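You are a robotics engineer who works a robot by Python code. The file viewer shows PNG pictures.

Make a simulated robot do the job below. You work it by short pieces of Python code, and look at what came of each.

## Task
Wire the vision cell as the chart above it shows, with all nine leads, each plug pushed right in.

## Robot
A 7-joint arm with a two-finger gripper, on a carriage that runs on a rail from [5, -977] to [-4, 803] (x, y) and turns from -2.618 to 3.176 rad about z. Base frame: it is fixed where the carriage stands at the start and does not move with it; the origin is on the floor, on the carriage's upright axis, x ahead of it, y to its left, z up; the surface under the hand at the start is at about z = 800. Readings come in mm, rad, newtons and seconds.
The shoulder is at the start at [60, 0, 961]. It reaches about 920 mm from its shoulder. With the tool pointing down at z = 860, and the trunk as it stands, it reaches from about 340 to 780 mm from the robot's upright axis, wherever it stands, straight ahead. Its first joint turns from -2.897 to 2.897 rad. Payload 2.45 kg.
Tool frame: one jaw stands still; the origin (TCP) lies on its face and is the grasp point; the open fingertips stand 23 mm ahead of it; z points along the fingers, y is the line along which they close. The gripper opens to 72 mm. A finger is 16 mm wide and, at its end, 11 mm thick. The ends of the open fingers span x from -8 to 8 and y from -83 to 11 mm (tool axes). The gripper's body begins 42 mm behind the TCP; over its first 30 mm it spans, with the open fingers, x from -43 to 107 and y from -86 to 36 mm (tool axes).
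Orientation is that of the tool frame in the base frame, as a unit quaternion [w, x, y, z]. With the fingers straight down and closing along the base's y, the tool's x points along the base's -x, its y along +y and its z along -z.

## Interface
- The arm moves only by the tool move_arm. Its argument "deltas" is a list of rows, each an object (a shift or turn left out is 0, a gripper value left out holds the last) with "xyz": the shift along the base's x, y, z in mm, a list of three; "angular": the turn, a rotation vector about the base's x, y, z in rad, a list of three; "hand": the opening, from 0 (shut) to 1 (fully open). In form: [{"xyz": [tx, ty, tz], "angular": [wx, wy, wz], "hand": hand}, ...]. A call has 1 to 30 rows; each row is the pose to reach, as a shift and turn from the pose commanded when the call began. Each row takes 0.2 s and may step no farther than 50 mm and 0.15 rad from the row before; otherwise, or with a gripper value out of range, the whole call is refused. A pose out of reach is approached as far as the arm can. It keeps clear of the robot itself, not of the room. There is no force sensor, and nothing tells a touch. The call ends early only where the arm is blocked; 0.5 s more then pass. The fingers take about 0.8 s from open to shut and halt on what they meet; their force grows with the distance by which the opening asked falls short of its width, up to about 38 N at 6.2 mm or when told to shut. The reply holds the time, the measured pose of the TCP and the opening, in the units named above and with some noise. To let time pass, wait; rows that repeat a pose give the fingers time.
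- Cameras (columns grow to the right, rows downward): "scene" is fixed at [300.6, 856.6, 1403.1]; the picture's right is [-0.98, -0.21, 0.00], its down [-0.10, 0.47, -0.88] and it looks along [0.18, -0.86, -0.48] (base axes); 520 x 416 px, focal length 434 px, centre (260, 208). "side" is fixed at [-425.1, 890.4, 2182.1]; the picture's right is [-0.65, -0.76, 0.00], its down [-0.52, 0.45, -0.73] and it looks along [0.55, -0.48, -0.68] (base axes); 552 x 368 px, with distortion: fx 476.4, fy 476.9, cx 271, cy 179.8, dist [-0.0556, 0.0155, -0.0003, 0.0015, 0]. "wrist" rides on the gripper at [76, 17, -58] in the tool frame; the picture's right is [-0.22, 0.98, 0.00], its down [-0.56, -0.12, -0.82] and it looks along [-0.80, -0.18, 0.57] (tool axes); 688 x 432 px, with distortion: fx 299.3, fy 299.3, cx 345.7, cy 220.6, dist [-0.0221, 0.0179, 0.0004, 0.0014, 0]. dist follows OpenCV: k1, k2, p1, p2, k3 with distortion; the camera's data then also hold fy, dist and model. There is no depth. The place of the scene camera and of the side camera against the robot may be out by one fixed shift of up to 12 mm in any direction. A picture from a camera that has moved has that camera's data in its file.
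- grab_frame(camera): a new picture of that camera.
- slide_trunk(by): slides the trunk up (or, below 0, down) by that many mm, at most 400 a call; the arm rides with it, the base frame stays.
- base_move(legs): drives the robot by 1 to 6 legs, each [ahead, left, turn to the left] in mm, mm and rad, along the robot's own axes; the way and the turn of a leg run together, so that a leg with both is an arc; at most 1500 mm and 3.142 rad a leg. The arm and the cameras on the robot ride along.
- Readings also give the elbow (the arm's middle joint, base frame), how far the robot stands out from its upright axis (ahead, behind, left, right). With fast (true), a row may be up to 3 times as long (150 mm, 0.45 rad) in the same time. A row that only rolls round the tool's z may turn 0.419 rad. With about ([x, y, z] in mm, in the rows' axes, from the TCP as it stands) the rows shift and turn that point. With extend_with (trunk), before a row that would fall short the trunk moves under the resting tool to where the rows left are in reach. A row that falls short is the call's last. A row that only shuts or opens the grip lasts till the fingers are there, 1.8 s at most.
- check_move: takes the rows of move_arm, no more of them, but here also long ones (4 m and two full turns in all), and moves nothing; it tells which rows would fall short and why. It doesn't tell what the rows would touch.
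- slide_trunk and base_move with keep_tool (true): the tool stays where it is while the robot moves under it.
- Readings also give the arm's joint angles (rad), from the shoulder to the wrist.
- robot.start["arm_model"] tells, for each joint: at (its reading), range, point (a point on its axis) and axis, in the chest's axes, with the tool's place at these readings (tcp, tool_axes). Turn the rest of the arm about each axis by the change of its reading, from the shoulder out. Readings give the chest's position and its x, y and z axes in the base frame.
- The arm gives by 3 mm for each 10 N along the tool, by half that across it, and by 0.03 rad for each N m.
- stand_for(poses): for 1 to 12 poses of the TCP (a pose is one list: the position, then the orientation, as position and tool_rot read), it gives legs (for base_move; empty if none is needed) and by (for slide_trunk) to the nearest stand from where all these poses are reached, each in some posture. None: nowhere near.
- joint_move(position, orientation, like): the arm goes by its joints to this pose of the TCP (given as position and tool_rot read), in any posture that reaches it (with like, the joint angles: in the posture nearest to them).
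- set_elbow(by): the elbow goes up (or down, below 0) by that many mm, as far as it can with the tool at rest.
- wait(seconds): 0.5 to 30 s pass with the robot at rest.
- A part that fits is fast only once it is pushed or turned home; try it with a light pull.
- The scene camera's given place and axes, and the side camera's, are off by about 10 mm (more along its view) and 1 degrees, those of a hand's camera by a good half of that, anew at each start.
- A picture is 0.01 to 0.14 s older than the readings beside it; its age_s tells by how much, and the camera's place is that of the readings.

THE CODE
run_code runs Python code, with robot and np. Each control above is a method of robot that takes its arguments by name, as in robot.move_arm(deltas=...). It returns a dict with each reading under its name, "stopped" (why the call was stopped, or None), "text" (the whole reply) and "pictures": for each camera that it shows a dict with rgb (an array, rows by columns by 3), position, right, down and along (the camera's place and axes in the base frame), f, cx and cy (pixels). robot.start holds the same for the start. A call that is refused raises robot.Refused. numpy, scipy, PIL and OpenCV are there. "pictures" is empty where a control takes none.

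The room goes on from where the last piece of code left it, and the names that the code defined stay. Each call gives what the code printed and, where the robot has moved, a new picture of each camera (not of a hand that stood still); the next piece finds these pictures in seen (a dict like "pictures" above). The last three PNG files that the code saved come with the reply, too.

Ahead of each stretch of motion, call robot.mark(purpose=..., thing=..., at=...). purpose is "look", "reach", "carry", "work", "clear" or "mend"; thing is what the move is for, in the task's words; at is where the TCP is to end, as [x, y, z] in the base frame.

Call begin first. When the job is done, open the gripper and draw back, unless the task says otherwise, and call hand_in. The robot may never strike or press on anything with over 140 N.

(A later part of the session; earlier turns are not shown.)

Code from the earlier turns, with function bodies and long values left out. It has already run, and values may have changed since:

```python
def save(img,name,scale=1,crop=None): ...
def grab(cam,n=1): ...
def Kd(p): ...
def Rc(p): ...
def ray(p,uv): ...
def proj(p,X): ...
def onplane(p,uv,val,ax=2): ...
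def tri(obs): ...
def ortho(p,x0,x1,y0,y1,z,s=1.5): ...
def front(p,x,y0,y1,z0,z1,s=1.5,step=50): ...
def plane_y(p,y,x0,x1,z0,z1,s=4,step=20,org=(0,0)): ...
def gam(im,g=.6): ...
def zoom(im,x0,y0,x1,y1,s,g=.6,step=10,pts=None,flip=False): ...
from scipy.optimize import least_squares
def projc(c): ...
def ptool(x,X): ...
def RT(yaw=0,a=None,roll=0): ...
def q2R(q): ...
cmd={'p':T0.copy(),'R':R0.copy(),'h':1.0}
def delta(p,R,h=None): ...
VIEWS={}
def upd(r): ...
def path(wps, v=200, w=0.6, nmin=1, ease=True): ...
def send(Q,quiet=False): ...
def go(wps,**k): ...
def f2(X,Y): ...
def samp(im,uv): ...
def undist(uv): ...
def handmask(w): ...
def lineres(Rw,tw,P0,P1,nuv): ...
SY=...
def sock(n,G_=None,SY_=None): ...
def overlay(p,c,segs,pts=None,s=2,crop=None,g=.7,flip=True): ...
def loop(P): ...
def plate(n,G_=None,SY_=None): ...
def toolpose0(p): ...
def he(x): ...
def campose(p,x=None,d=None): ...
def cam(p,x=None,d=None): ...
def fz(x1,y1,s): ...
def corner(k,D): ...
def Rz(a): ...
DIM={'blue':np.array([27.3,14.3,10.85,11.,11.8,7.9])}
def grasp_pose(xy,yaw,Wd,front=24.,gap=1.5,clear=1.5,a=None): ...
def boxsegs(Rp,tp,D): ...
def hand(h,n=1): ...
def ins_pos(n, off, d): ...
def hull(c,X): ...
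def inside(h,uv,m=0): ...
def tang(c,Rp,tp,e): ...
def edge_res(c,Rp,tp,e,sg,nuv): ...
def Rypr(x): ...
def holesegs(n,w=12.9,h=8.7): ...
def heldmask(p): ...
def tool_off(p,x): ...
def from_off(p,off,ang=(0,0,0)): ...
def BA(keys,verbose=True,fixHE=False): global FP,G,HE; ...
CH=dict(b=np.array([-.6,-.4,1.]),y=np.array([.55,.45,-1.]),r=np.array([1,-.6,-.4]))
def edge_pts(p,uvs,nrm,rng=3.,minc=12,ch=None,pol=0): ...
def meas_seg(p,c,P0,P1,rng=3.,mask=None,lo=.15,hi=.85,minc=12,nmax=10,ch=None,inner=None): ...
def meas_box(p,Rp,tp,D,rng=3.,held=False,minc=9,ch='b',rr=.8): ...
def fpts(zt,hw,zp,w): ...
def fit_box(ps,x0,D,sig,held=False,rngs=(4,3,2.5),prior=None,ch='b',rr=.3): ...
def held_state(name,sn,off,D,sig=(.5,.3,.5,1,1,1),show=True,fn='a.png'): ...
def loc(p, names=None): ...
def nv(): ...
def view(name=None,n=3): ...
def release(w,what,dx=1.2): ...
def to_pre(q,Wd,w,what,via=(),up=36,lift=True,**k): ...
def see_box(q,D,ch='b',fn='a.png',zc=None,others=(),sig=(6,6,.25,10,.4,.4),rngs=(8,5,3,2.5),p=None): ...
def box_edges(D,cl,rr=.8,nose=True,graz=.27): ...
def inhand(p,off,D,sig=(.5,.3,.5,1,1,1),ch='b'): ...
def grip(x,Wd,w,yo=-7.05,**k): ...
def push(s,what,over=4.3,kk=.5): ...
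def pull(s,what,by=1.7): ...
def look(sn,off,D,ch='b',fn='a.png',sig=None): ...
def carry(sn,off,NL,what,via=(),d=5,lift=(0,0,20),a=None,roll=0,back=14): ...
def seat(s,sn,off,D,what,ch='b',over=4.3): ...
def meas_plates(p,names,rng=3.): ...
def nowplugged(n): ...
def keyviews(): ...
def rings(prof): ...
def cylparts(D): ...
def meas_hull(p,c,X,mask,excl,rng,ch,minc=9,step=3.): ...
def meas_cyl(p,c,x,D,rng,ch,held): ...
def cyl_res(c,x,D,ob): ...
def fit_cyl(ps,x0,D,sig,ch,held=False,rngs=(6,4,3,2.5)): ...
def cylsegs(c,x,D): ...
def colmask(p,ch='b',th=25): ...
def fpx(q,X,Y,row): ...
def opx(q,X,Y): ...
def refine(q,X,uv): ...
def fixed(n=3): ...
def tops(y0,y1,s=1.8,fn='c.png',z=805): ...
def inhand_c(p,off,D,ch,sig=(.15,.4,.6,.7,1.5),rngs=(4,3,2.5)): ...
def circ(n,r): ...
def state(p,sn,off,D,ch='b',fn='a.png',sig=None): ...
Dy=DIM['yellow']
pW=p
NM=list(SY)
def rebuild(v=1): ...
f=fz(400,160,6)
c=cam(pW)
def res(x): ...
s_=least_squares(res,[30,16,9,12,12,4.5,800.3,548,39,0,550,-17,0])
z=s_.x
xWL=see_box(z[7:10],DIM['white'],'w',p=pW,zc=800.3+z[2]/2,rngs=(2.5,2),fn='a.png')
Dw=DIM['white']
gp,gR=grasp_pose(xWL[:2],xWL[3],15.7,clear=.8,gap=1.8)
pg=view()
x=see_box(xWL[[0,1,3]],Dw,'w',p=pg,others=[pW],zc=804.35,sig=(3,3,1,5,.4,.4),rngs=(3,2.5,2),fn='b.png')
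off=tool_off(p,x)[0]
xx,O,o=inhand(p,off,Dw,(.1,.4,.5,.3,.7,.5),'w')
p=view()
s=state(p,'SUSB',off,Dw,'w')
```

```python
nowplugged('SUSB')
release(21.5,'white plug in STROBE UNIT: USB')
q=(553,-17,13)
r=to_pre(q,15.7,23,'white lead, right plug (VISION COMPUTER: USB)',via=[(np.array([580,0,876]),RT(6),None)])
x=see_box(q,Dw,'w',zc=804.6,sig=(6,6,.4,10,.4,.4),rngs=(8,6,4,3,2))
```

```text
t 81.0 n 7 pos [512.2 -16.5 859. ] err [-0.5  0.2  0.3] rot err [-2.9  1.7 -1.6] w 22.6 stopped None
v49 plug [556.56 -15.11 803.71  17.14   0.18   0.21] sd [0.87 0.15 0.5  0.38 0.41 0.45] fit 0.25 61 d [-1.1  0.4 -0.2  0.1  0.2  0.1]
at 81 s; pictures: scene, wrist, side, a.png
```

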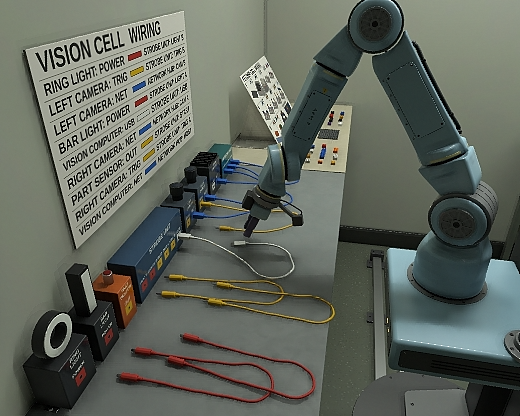

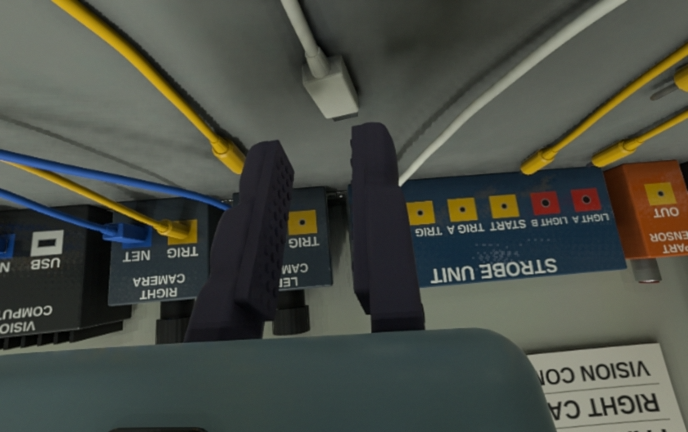

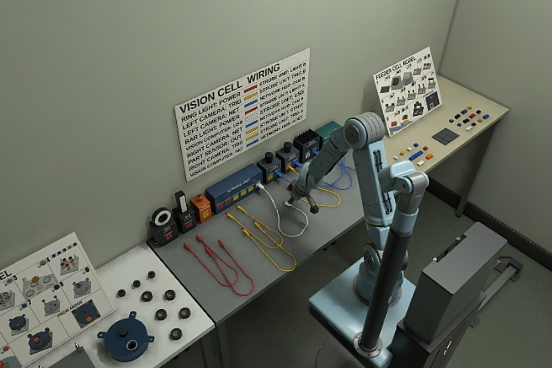

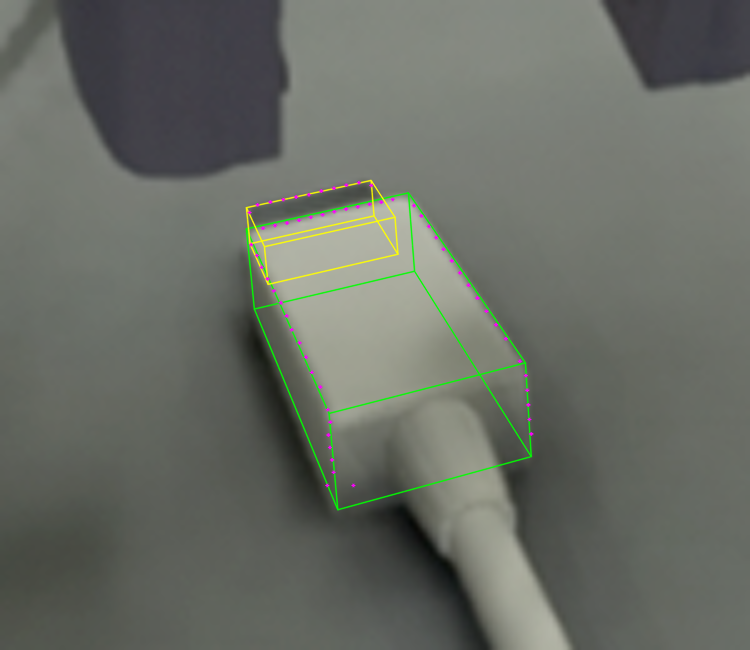

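```python
pW2=VIEWS['v49']
x=see_box(x[[0,1,3]],Dw,'w',p=pW2,zc=804.6,sig=(6,6,.1,10,.4,.4),rngs=(3,2),fn='b.png')
gp,gR=grasp_pose(x[:2],x[3],15.7,clear=.6,gap=1.8,front=25.5)
go([(gp-gR[:,2]*12,gR,23/72.),(gp,gR,23/72.)],v=90)
pg=view(); loc(pg)
x=see_box(x[[0,1,3]],Dw,'w',p=pg,others=[pW2],zc=804.6,sig=(3,3,1,5,.4,.4),rngs=(3,2.5,2),fn='b.png')
hand(0)
p=view(); heldmask(p); loc(p); off=tool_off(p,x)[0]; print(off); off[1]=-7.85
xx,O,o=inhand(p,off,Dw,(.1,.4,.5,.3,.7,.5),'w'); off[1]=o[0][1]
via=[(np.array([540,-90,878]),RT(8),None),(np.array([565,-210,880]),RT(2),None),(np.array([605,-252,860]),RT(.3),None)]
r=carry('PCUSB',off,7.6,'white lead, right plug to VISION COMPUTER: USB',lift=(0,-3,26),via=via,back=14)
p=view(); heldmask(p); loc(p)
s=state(p,'PCUSB',off,Dw,'w')
```

```text
v49 plug [555.17 -15.19 804.53  17.02   0.23   0.37] sd [0.28 0.16 0.13 0.41 0.43 0.56] fit 0.32 63 d [-1.1  0.4 -0.2  0.1  0.2  0.1]
t 82.5 n 5 pos [527.9 -13.2 825.7] err [-0.1  0.2  0.6] rot err [-3.2  1.8 -5.7] w 22.6 stopped None
v50 plug [555.48 -15.32 804.24  16.79  -0.86   0.29] sd [0.36 0.12 0.18 0.3  0.36 0.47] fit 0.16 107 d [-0.2 -0.4 -0.7 -0.5 -0.2  0.5]
t 83.2 n 1 pos [528.  -13.2 825.6] err [0.  0.2 0.5] rot err [-3.2  1.8 -5.7] w 14.7 stopped None
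[ 26.17209036  -9.64891719 -21.73637609]
v51 off [ 26.08  -8.06 -21.57] [-0.1 -1.1 -0. ] 0.14 40
t 86.1 n 12 pos [ 646.9 -253.   852.3] err [ 0.8  0.9 -1.5] rot err [-1.3 -3.2  0.6] w 14.7 stopped None
v52 off [ 26.17  -8.04 -21.6 ] [-0.  -0.9  0.1] 0.19 40
plug ypr [ 0.3 -1.  -0.1] socket-tip [ 4.83 -0.47 -0.59] gap 12.29 tool-cmd [0.23 0.31 0.26]
at 86 s; pictures: scene, wrist, side, b.png, a.png
```

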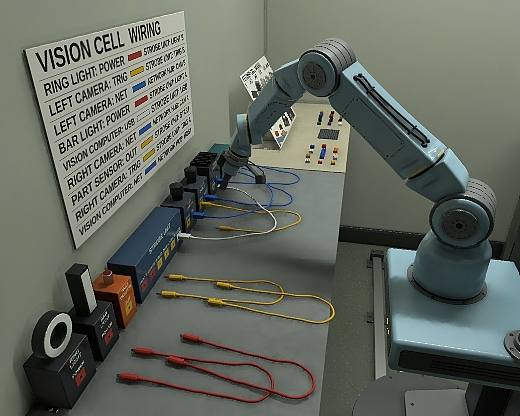

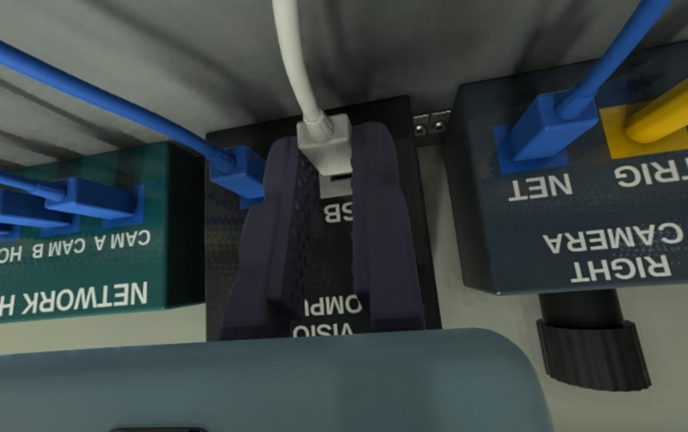

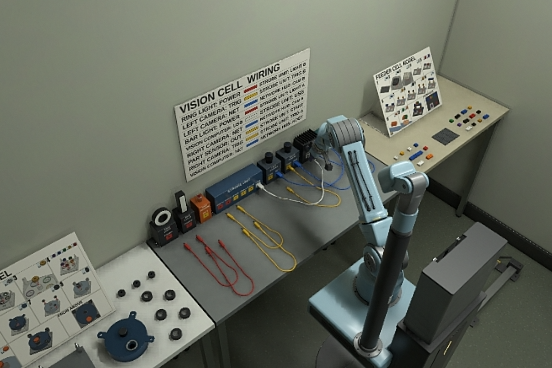

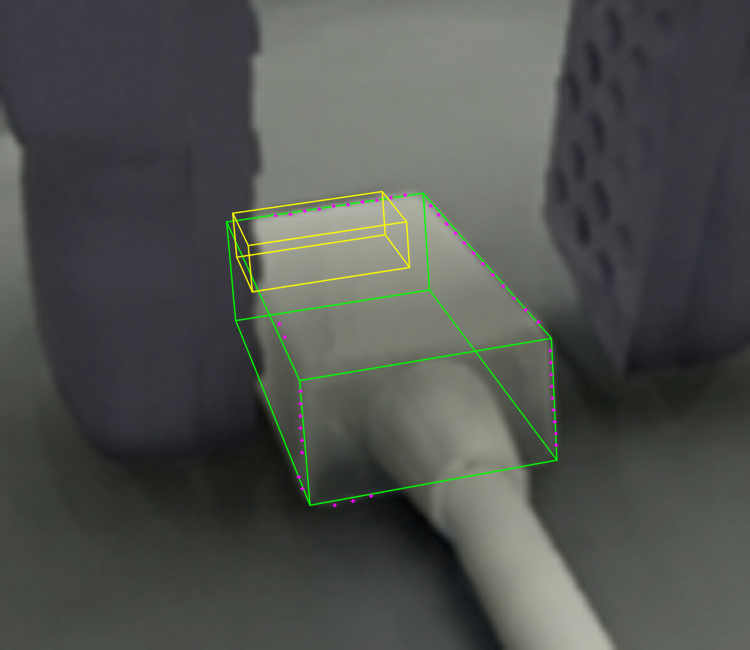

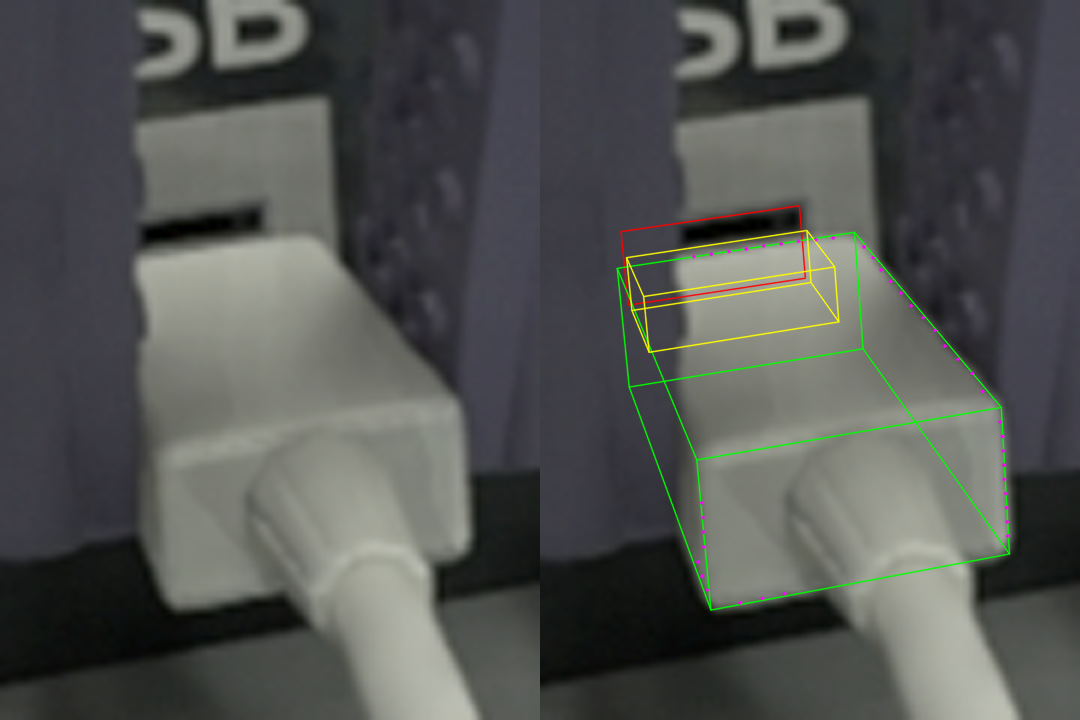

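```python
s2=seat(s,'PCUSB',off,Dw,'white plug in VISION COMPUTER: USB','w')
tops(-200,260,1.6)
```

```text
t 87.7 n 7 pos [ 659.6 -254.1  854.2] err [-3.3  0.1  0.9] rot err [-0.9  7.  -1.3] w 14.7 stopped None
v53 off [ 26.17  -8.05 -21.66] [-0.  -0.8  0. ] 0.14 40
plug ypr [ 0.2 -0.5 -0. ] socket-tip [-8.09  0.32  0.03] gap -0.63 tool-cmd [-3.52 -0.2   0.39]
t 88.3 n 2 pos [ 659.5 -254.1  853.9] err [1.8 0.1 0.6] rot err [-2.8 -3.2 -1.8] w 14.7 stopped None
v54 off [ 26.17  -8.05 -21.67] [ 0.  -0.8  0. ] 0.13 40
plug ypr [ 0.3 -0.9 -0.1] socket-tip [-8.14  0.31  0.02] gap -0.68 tool-cmd [ 1.59 -0.22  0.17]
moved under pull -0.05
at 88 s; pictures: scene, wrist, side, a.png, c.png
```

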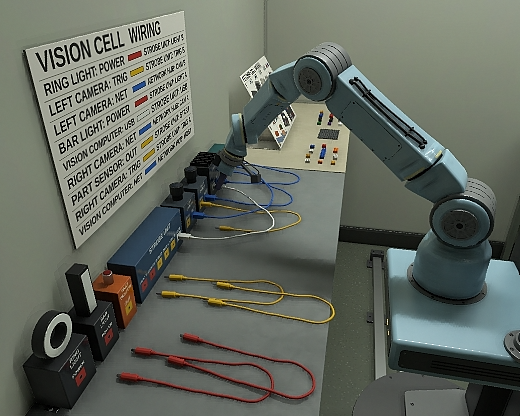

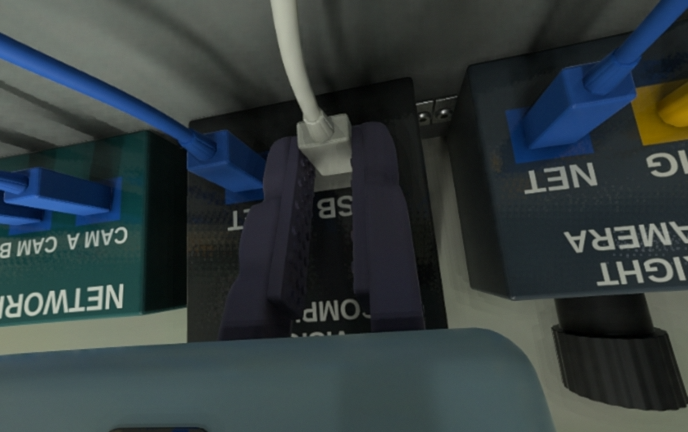

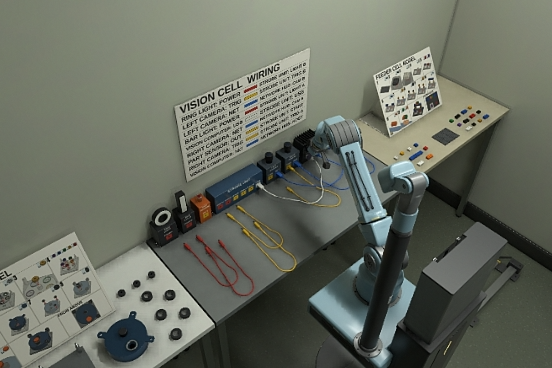

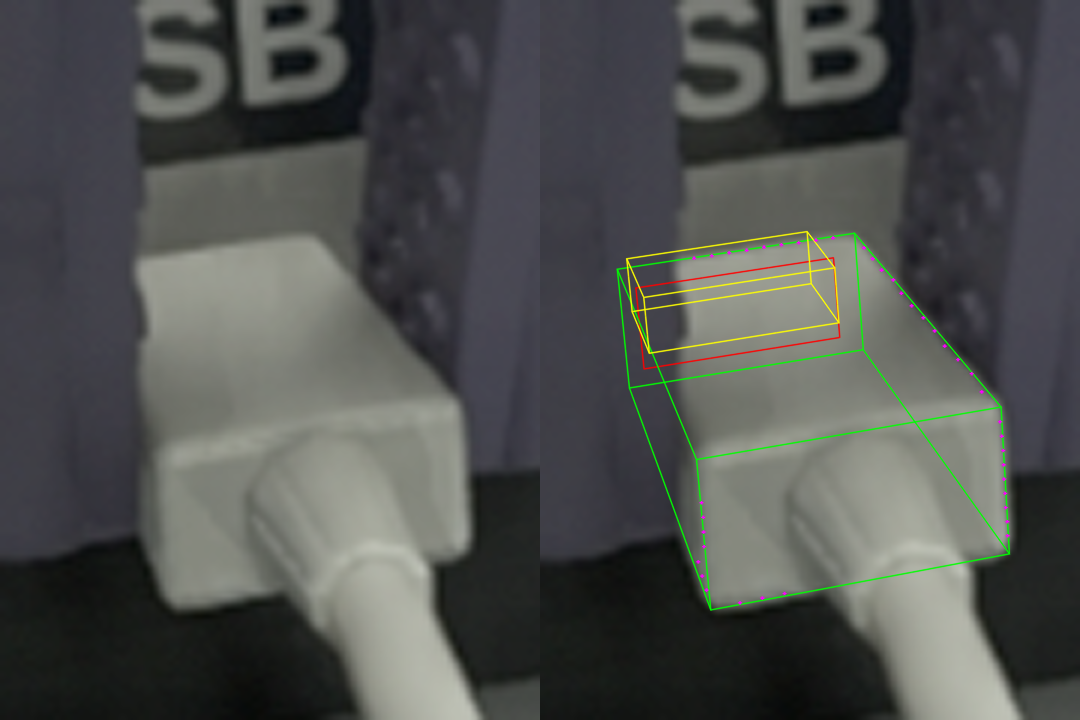

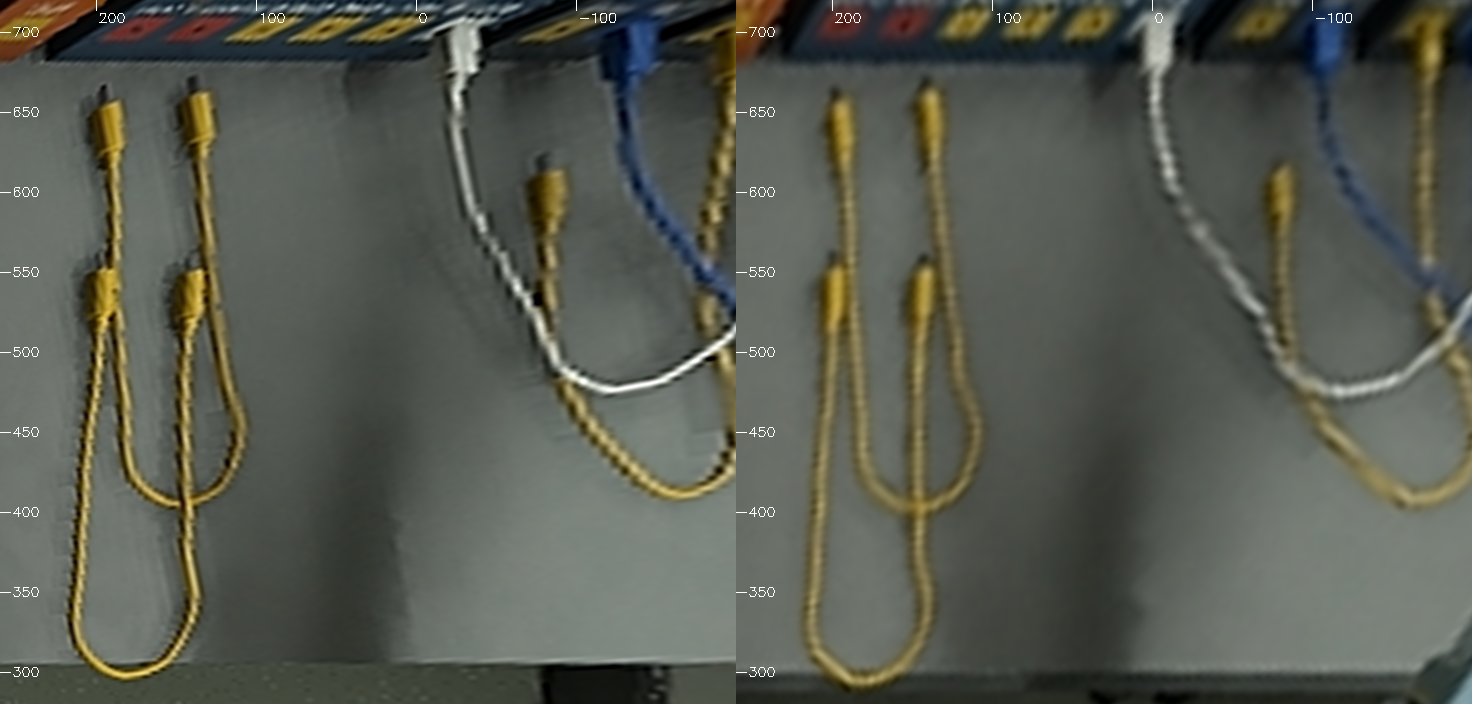

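```python
nowplugged('PCUSB')
def see_cyl(q,D,ch,fn='a.png',zc=806.5,others=(),sig=(6,6,.15,10,.5),rngs=(9,6,4,3,2.5),p=None):
    if p is None: p=view(); loc(p)
    x,O,sd,m,n=fit_cyl([p]+list(others),[q[0],q[1],zc,q[2],0],D,sig,ch,rngs=rngs)
    print(p['name'],'plug',x.round(2),'sd',sd.round(2),'fit',round(m,2),n,'d',(p['d']*[1e3,1e3,1e3,1,1,1]).round(1))
    c=cam(p); u=proj(c,x[:3]+Rypr(x[3:])@[-12,0,0])[0].astype(int); cr=(u[0]-90,u[1]-65,u[0]+90,u[1]+75)
    if fn: save(overlay(p,c,cylsegs(c,x,D),np.concatenate([o[0] for o in O[0]]),s=5,crop=cr),fn)
    return x
x0=see_cyl((613,-81,2),Dy,'y',p=pW,fn='b.png',rngs=(6,4,3,2.5))
release(20.5,'white plug in VISION COMPUTER: USB')
q=x0[[0,1,3]]
r=to_pre(q,12,18,'first yellow lead, left plug (STROBE UNIT: TRIG A)',via=[(np.array([610,-170,882]),RT(0),None)])
x=see_cyl(q,Dy,'y')
```

```text
v43 plug [610.62 -78.76 806.5    2.26   0.27   0.  ] sd [0.6  0.37 0.15 1.21 0.66] fit 0.19 34 d [-0.2 -0.9 -0.3 -0.3 -0.4  0.9]
t 91.0 n 8 pos [571.3 -72.  859.4] err [0.2 0.8 0.7] rot err [-4.3 -3.3 -1.5] w 18.0 stopped None
v55 plug [610.89 -79.31 806.43   2.05  -0.02   0.  ] sd [0.49 0.28 0.2  0.63 0.48] fit 0.73 49 d [-2.1  0.2 -0.  -0.  -0.8  0.6]
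at 91 s; pictures: scene, wrist, side, b.png, a.png
```

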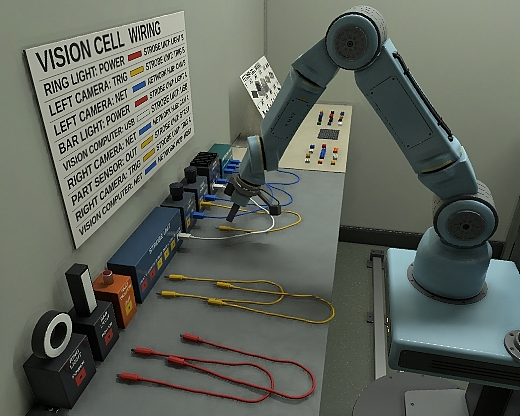

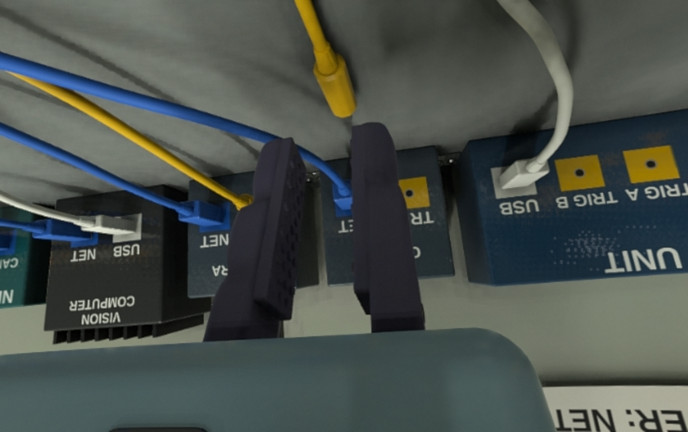

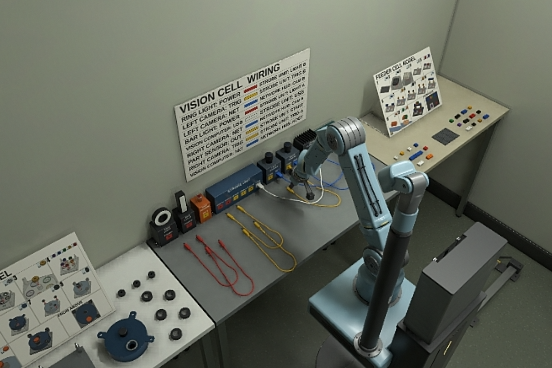

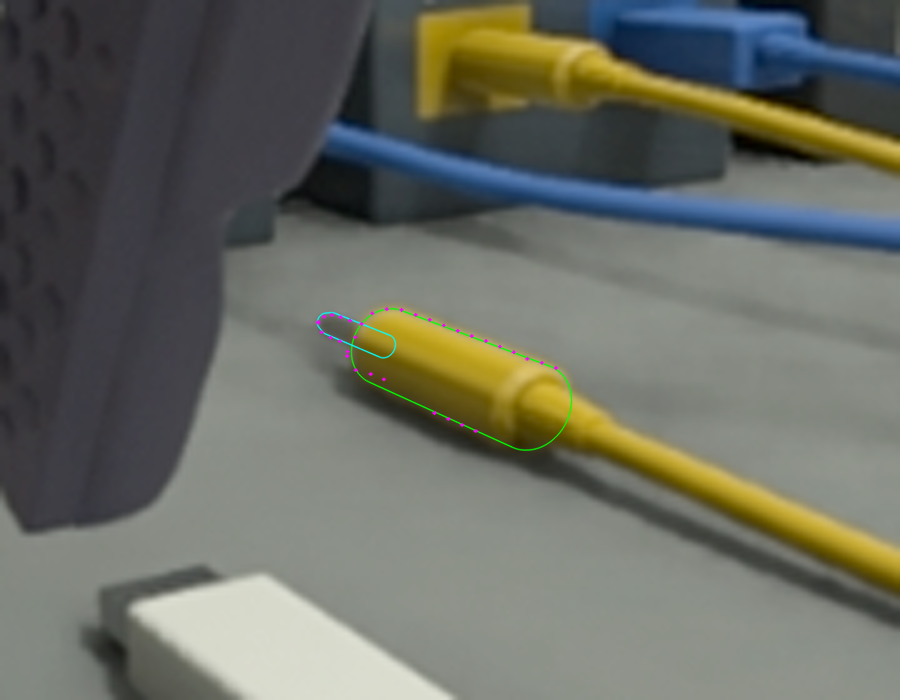

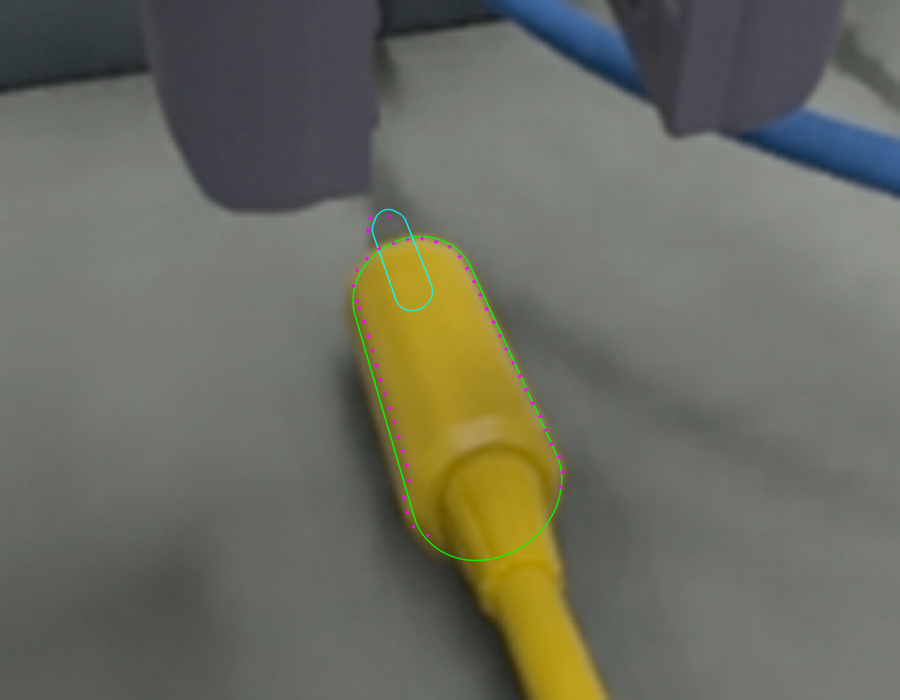

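```python
def grip_c(x,D,ch,w,pre,gap=2.0,front=24,Wd=12,yo=-5.75,pre_wp=None,clear=1.0):
    gp,gR=grasp_pose(x[:2],x[3],Wd,gap=gap,clear=clear,front=front)
    go((pre_wp or [(gp-gR[:,2]*12,gR,w/72.)])+[(gp,gR,w/72.)],v=90); hand(0)
    p=view(); heldmask(p); loc(p); off=tool_off(p,x)[0]; print('dead reckoning',off.round(2)); off[1]=yo
    xx,O,o=inhand_c(p,off,D,ch); off[1:]=o[0][1:]; return off
x=see_cyl(x[[0,1,3]],Dy,'y',p=VIEWS['v55'],others=[pW],rngs=(3,2.5),fn=None)
off=grip_c(x,Dy,'y',18,None)
via=[(np.array([585,-20,878]),RT(1),None),(np.array([595,60,872]),RT(.3),None)]
r=carry('TRIGA',off,13.9,'first yellow lead, left plug to STROBE UNIT: TRIG A',lift=(-2,4,28),via=via,back=18)
p=view(); heldmask(p); loc(p)
s=state(p,'TRIGA',off,Dy,'y')
```

```text
v55 plug [611.03 -79.28 806.31   2.05   0.16   0.  ] sd [0.37 0.2  0.18 0.43 0.4 ] fit 0.39 84 d [-2.1  0.2 -0.  -0.  -0.8  0.6]
t 92.2 n 5 pos [586.5 -72.3 826.2] err [-0.3 -0.2  0.7] rot err [-3.2 -1.3  6.6] w 18.0 stopped None
t 93.0 n 1 pos [586.5 -72.5 826.4] err [-0.3 -0.4  0.9] rot err [ 5.9 -1.1  2.5] w 10.1 stopped None
dead reckoning [ 23.63  -6.92 -20.21]
v56 off [ 23.62  -5.66 -19.46] [-0.5 -1.1 -0.3] 0.11 27 sd [0.15 0.13 0.18 0.44 0.77]
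t 95.3 n 9 pos [639.2  95.9 850.2] err [-1.2 -1.3 -1.4] rot err [-3.7 -5.1  2.1] w 10.1 stopped None
v57 off [ 23.61  -5.59 -19.58] [-0.3 -2.   0.1] 0.19 28 sd [0.15 0.13 0.18 0.4  0.73]
plug yp [ 0.2 -2.1] socket-tip [ 5.2   2.32 -0.36] gap 19.09 tool-cmd [-0.27 -2.6  -0.11]
at 95 s; pictures: scene, wrist, side, a.png
```

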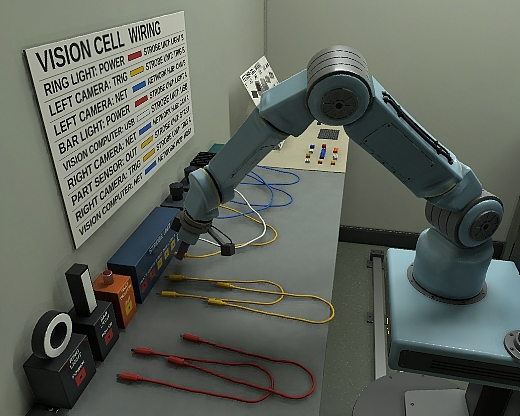

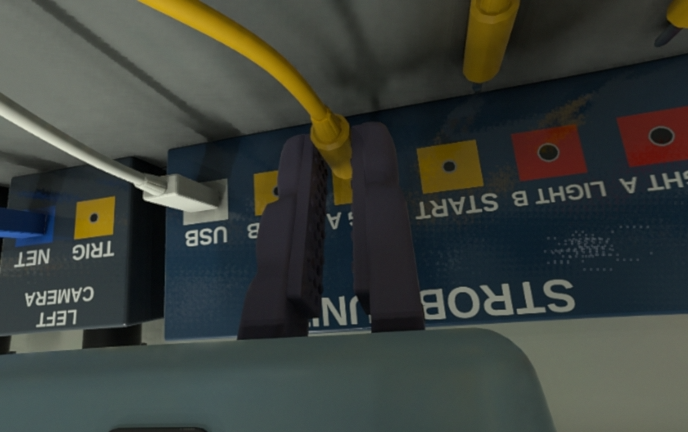

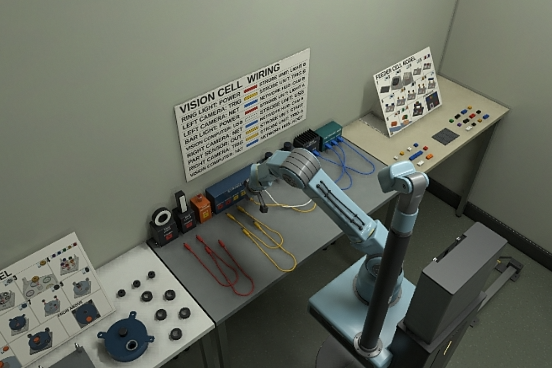

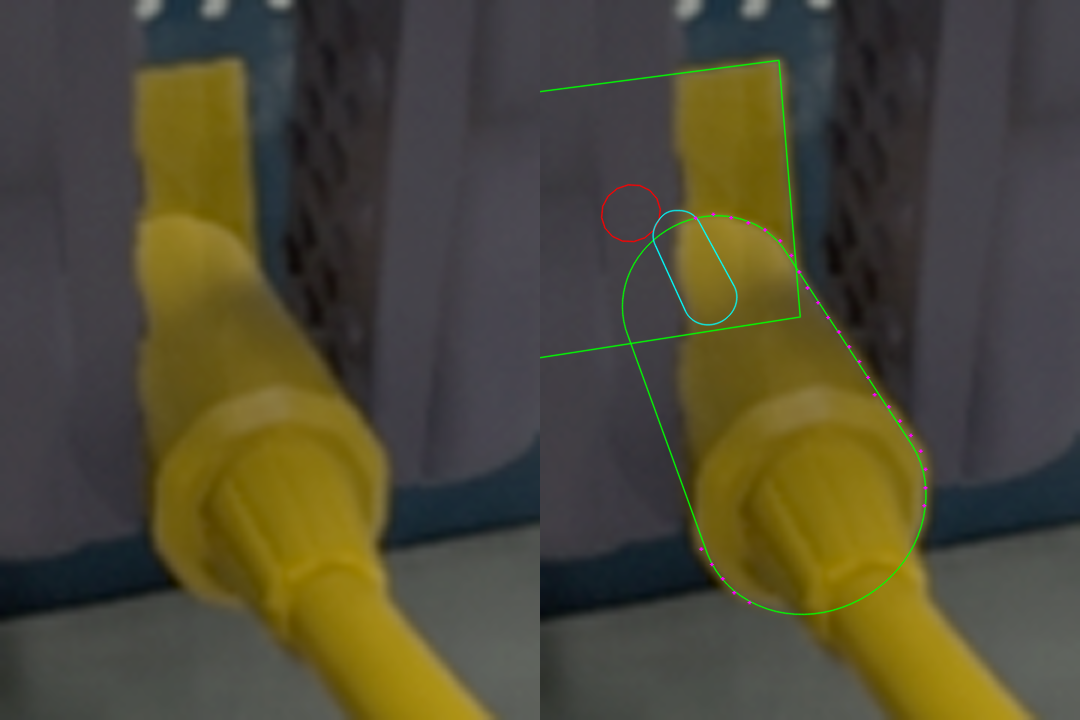

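```python
tops(-260,200,1.6)
p=view(); heldmask(p); loc(p)
s=state(p,'TRIGA',off,Dy,'y',fn=None); print((p['d']*[1e3,1e3,1e3,1,1,1]).round(2), p['position'], VIEWS['v57']['position'])
for k in list(VIEWS)[10:]:
    q=VIEWS[k]; _,_,R,t=campose(q); print(k,q['cp'].round(0),'tool-cmd',(t-q['cp']).round(1),'read-cmd',(q['tp']-q['cp']).round(1))
```

```text
v58 off [ 23.61  -5.59 -19.57] [-0.3 -2.   0.1] 0.21 28 sd [0.15 0.13 0.18 0.4  0.74]
plug yp [ 0.2 -2.2] socket-tip [ 5.2   2.32 -0.38] gap 19.09 tool-cmd [-0.27 -2.6  -0.1 ]
[-0.59  0.69  2.   -0.4  -1.46  0.17] [548.9 111.8 871.9] [548.9 111.8 871.9]
v10 [ 661. -181.  853.] tool-cmd [1.6 0.1 0.3] read-cmd [0.7 1.7 1.3]
v12 [ 526. -306.  859.] tool-cmd [-0.9  0.4 -0.1] read-cmd [-1.6  0.1 -0.5]
v13 [ 541. -313.  826.] tool-cmd [-0.7  0.4  0.1] read-cmd [-0.5  1.1 -1.2]
v14 [ 644. -368.  852.] tool-cmd [0.8 0.4 0.4] read-cmd [ 0.5  0.8 -0.3]
v15 [ 665. -369.  852.] tool-cmd [-3.8  0.2  0.3] read-cmd [-4.5  1.9 -0.1]
v16 [ 659. -369.  852.] tool-cmd [1.3 0.1 0. ] read-cmd [ 0.5  1.9 -0.5]
v17 [ 591. -385.  859.] tool-cmd [-0.3  1.  -0.1] read-cmd [-0.8  2.5 -0.2]
v18 [ 607. -387.  826.] tool-cmd [ 0.2 -0.4 -0. ] read-cmd [-0.7  0.2 -0.5]
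v19 [ 646. -445.  852.] tool-cmd [-0.2 -0.3  0.4] read-cmd [-1.1  0.4  0.5]
v20 [ 666. -444.  852.] tool-cmd [-3.7 -0.6  0.1] read-cmd [-3.   0.9 -0.2]
v21 [ 661. -444.  852.] tool-cmd [ 1.5 -0.5 -0.1] read-cmd [ 2.1  1.  -0.5]
v22 [ 597. -328.  859.] tool-cmd [ 0.6 -0.  -0.4] read-cmd [ 0.1  0.1 -0.4]
v23 [ 611. -330.  826.] tool-cmd [ 0.4 -0.3  0.6] read-cmd [ 1.4  0.2 -0. ]
v24 [ 643. -292.  853.] tool-cmd [0.4 0.6 0.6] read-cmd [0.5 0.3 0.5]
v25 [ 664. -293.  852.] tool-cmd [-4.3  0.3  0.4] read-cmd [-5.3  1.6 -0.1]
v26 [ 658. -293.  852.] tool-cmd [1.7 0.4 0.1] read-cmd [ 0.7  1.6 -0.4]
v27 [630. -56. 859.] tool-cmd [-0.7  0.6 -0.1] read-cmd [-1.3  1.6  0.7]
v28 [648. -60. 826.] tool-cmd [ 0.7 -0.5  0.9] read-cmd [-0.4 -0.7  0.6]
v29 [645. -80. 853.] tool-cmd [-0.3 -0.3 -0. ] read-cmd [-0.3 -0.7 -0.4]
v30 [665. -80. 853.] tool-cmd [-3.6 -0.  -0. ] read-cmd [-3.8  1.   0.2]
v31 [660. -80. 853.] tool-cmd [ 1.5 -0.1 -0.3] read-cmd [ 1.1  1.  -0.1]
v32 [ 618. -110.  859.] tool-cmd [-0.7  0.5  0.6] read-cmd [-0.4  0.5 -0.1]
v33 [ 633. -114.  826.] tool-cmd [-0.7  1.  -0.5] read-cmd [-2.2  1.5 -0.6]
v34 [ 644. -406.  852.] tool-cmd [-0.5  0.  -0.5] read-cmd [-0.9  1.4 -1.1]
v35 [ 665. -407.  852.] tool-cmd [-3.5 -0.2 -0.3] read-cmd [-4.2  1.  -0.4]
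v36 [ 660. -407.  852.] tool-cmd [ 1.5 -0.1 -0.6] read-cmd [ 0.8  1.1 -0.7]
v37 [ 530. -146.  862.] tool-cmd [-0.6 -0.5 -0.6] read-cmd [-1.2 -1.  -0.8]
v38 [ 550. -151.  826.] tool-cmd [ 0.1 -0.1 -0.2] read-cmd [ 0.3  0.4 -0.4]
v39 [ 550. -151.  826.] tool-cmd [ 0.   0.1 -0. ] read-cmd [ 0.2  0.4 -0.4]
v40 [ 641. -145.  851.] tool-cmd [ 0.   0.4 -0.2] read-cmd [ 0.3  0.5 -0.8]
v41 [ 665. -146.  851.] tool-cmd [-4.4  0.2  0.5] read-cmd [-4.4  0.5  0.1]
v42 [ 658. -146.  851.] tool-cmd [1.6 0.1 0.4] read-cmd [ 1.6  0.4 -0.1]
v43 [508.  48. 860.] tool-cmd [-0.2 -0.7  1.3] read-cmd [-1.   0.2  1.2]
v44 [522.  48. 825.] tool-cmd [ 0.5 -0.1  1.4] read-cmd [-1.1  1.1  1.3]
v45 [522.  48. 825.] tool-cmd [ 0.4 -0.1  1.5] read-cmd [-1.2  1.   1.4]
v46 [648.  24. 854.] tool-cmd [-0.8 -0.2  0.4] read-cmd [-1.3 -0.1 -0.5]
v47 [665.  23. 854.] tool-cmd [-4.3 -0.2  0.8] read-cmd [-3.   2.   0.9]
v48 [659.  23. 854.] tool-cmd [ 1.5 -0.3  0.5] read-cmd [2.7 1.9 0.6]
v49 [513. -17. 859.] tool-cmd [-0.1  0.4  0.5] read-cmd [-0.5  0.2  0.3]
v50 [528. -13. 825.] tool-cmd [-0.4 -0.1  1. ] read-cmd [-0.1  0.2  0.6]
v51 [528. -13. 825.] tool-cmd [-0.3 -0.1  0.9] read-cmd [0.  0.2 0.5]
v52 [ 646. -254.  854.] tool-cmd [0.2 0.3 0.3] read-cmd [ 0.8  0.9 -1.5]
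v53 [ 663. -254.  853.] tool-cmd [-3.5 -0.2  0.4] read-cmd [-3.3  0.1  0.9]
v54 [ 658. -254.  853.] tool-cmd [ 1.6 -0.2  0.2] read-cmd [1.8 0.1 0.6]
v55 [571. -73. 859.] tool-cmd [-0.  -0.6  1.3] read-cmd [0.2 0.8 0.7]
v56 [587. -72. 826.] tool-cmd [ 0.4 -1.2  1. ] read-cmd [-0.3 -0.4  0.9]
v57 [640.  97. 852.] tool-cmd [-0.3 -2.6 -0.1] read-cmd [-1.2 -1.3 -1.4]
v58 [640.  97. 852.] tool-cmd [-0.3 -2.6 -0.1] read-cmd [-1.2 -1.3 -1.4]
at 95 s; pictures: c.png
```

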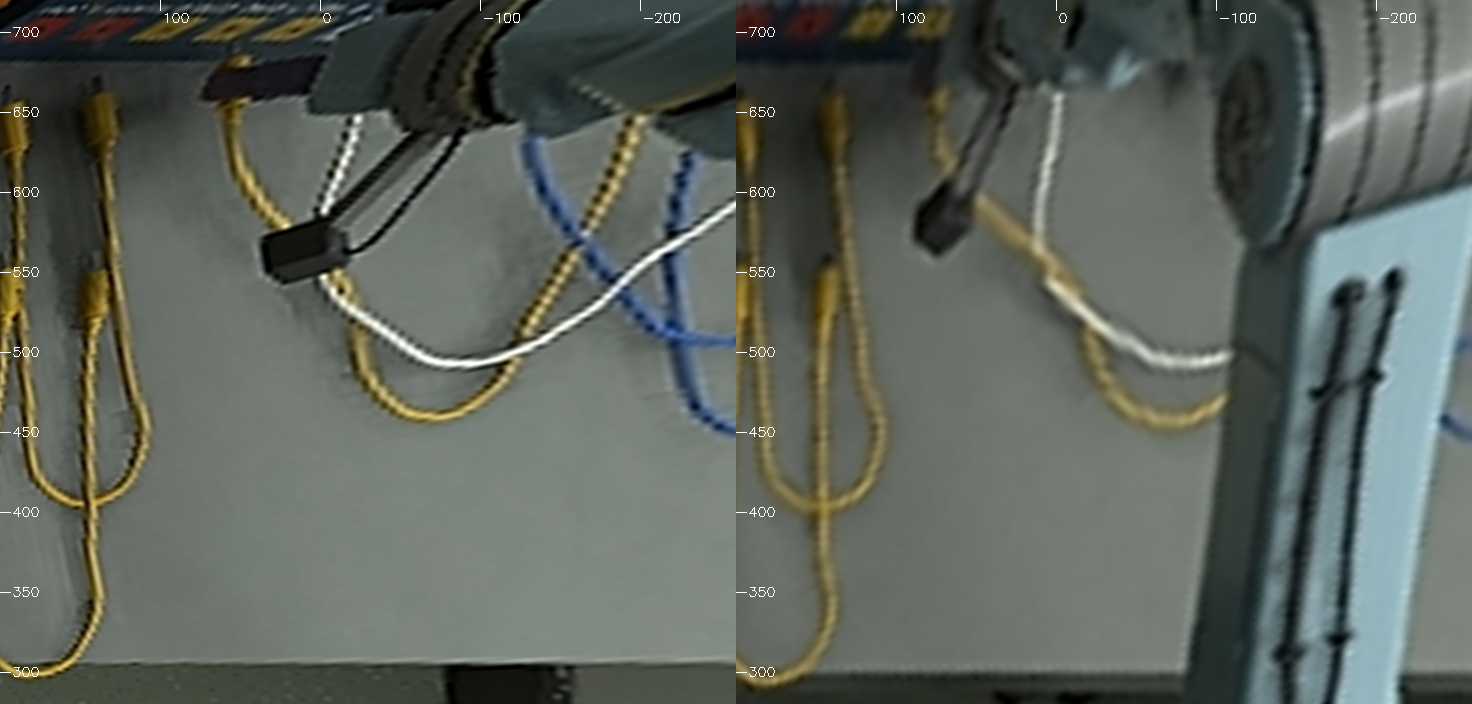

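```python
def near(s,what,d=1.5,kk=.4):
    lat=s['df']+kk*s['tc']; b=cmd['p']+lat; b[0]=s['t'][0]+s['df'][0]-d
    robot.mark(purpose='work',thing='line up '+what,at=b.round(1).tolist())
    return send([np.r_[(b+cmd['p'])/2,0,0,0,0],np.r_[b,0,0,0,0]])
s['df'][2]+=.3
near(s,'yellow plug with STROBE UNIT: TRIG A')
s=look('TRIGA',off,Dy,'y')
```

```text
t 96.2 n 2 pos [643.   97.7 851.1] err [-0.8 -0.8 -0.4] rot err [-1.7 -5.1  2.6] w 10.1 stopped None
v59 off [ 23.6   -5.53 -19.61] [-0.1 -1.8  0.1] 0.21 26 sd [0.16 0.22 0.17 0.51 0.78]
plug yp [ 0.4 -1.9] socket-tip [ 1.65 -0.83 -0.36] gap 15.54 tool-cmd [-0.15 -0.84  0.1 ]
at 96 s; pictures: scene, wrist, side, a.png
```

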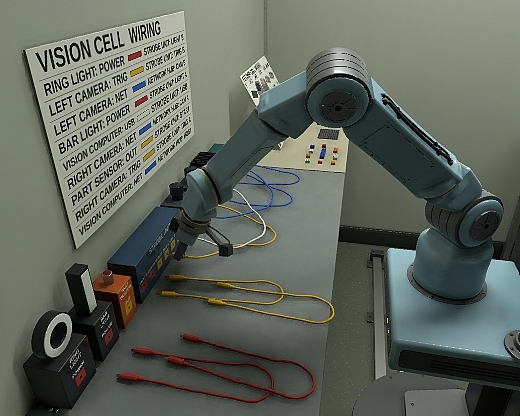

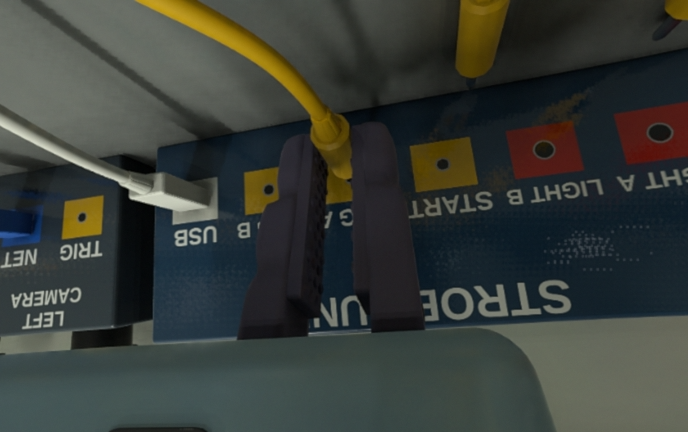

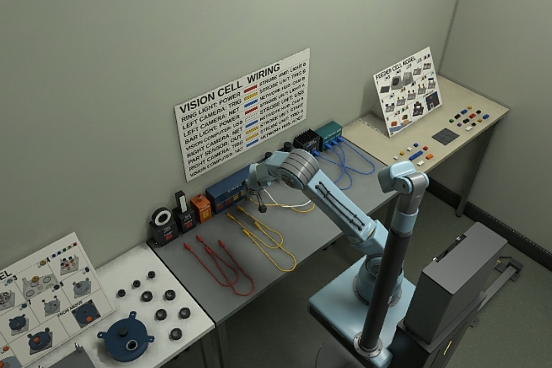

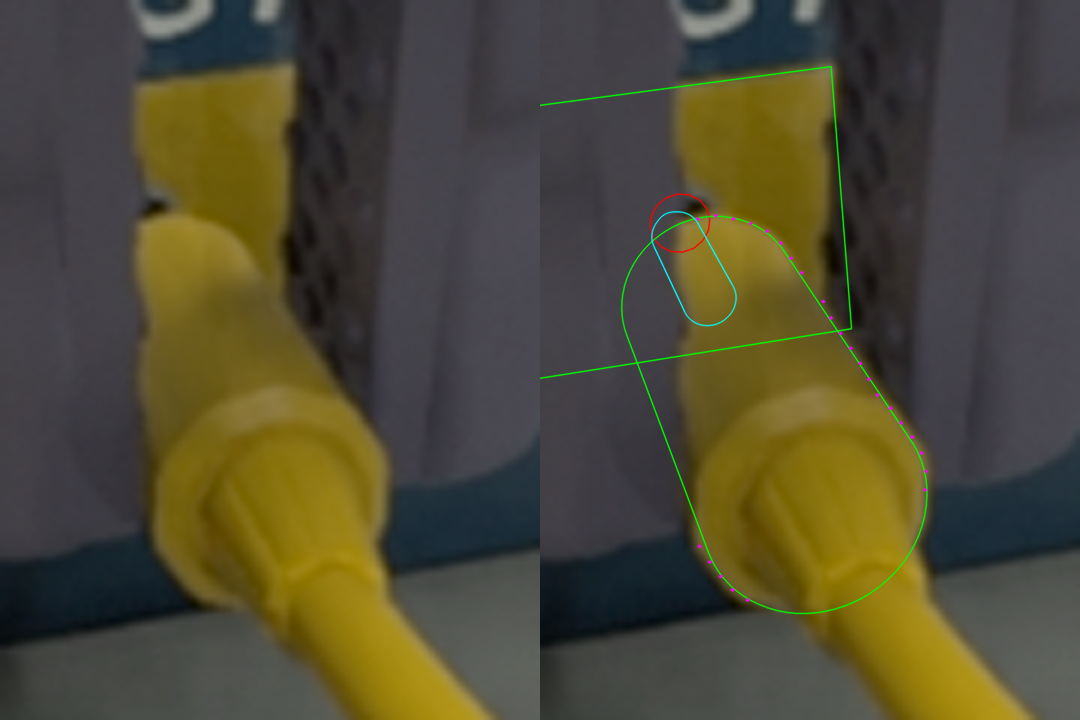

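```python
_push=push
def push(s,what,over=4.3,kk=.75): return _push(s,what,over,kk)
s['df'][1]-=.1; s['df'][2]+=.35
s2=seat(s,'TRIGA',off,Dy,'yellow plug in STROBE UNIT: TRIG A','y')
tops(-20,460,1.55)
```

```text
t 98.1 n 7 pos [659.4  97.8 852.2] err [-4.1  0.8  0.7] rot err [-0.5 10.9 -3.3] w 10.1 stopped None
v60 off [ 23.61  -5.63 -19.56] [-0.4 -1.9 -0. ] 0.11 28 sd [0.15 0.13 0.18 0.4  0.71]
plug yp [-0.2 -1.4] socket-tip [-13.51   0.15  -0.6 ] gap 0.39 tool-cmd [-4.43 -0.05  0.65]
t 98.6 n 2 pos [659.2  97.7 851.9] err [1.8 0.7 0.4] rot err [0.7 0.7 1.1] w 10.1 stopped None
v61 off [ 23.6   -5.49 -19.55] [-0.1 -1.8 -0. ] 0.22 28 sd [0.16 0.22 0.18 0.5  0.68]
plug yp [ 0.3 -1.7] socket-tip [-13.45  -0.1   -0.67] gap 0.45 tool-cmd [ 1.49 -0.14  0.45]
moved under pull 0.06
at 99 s; pictures: scene, wrist, side, a.png, c.png
```

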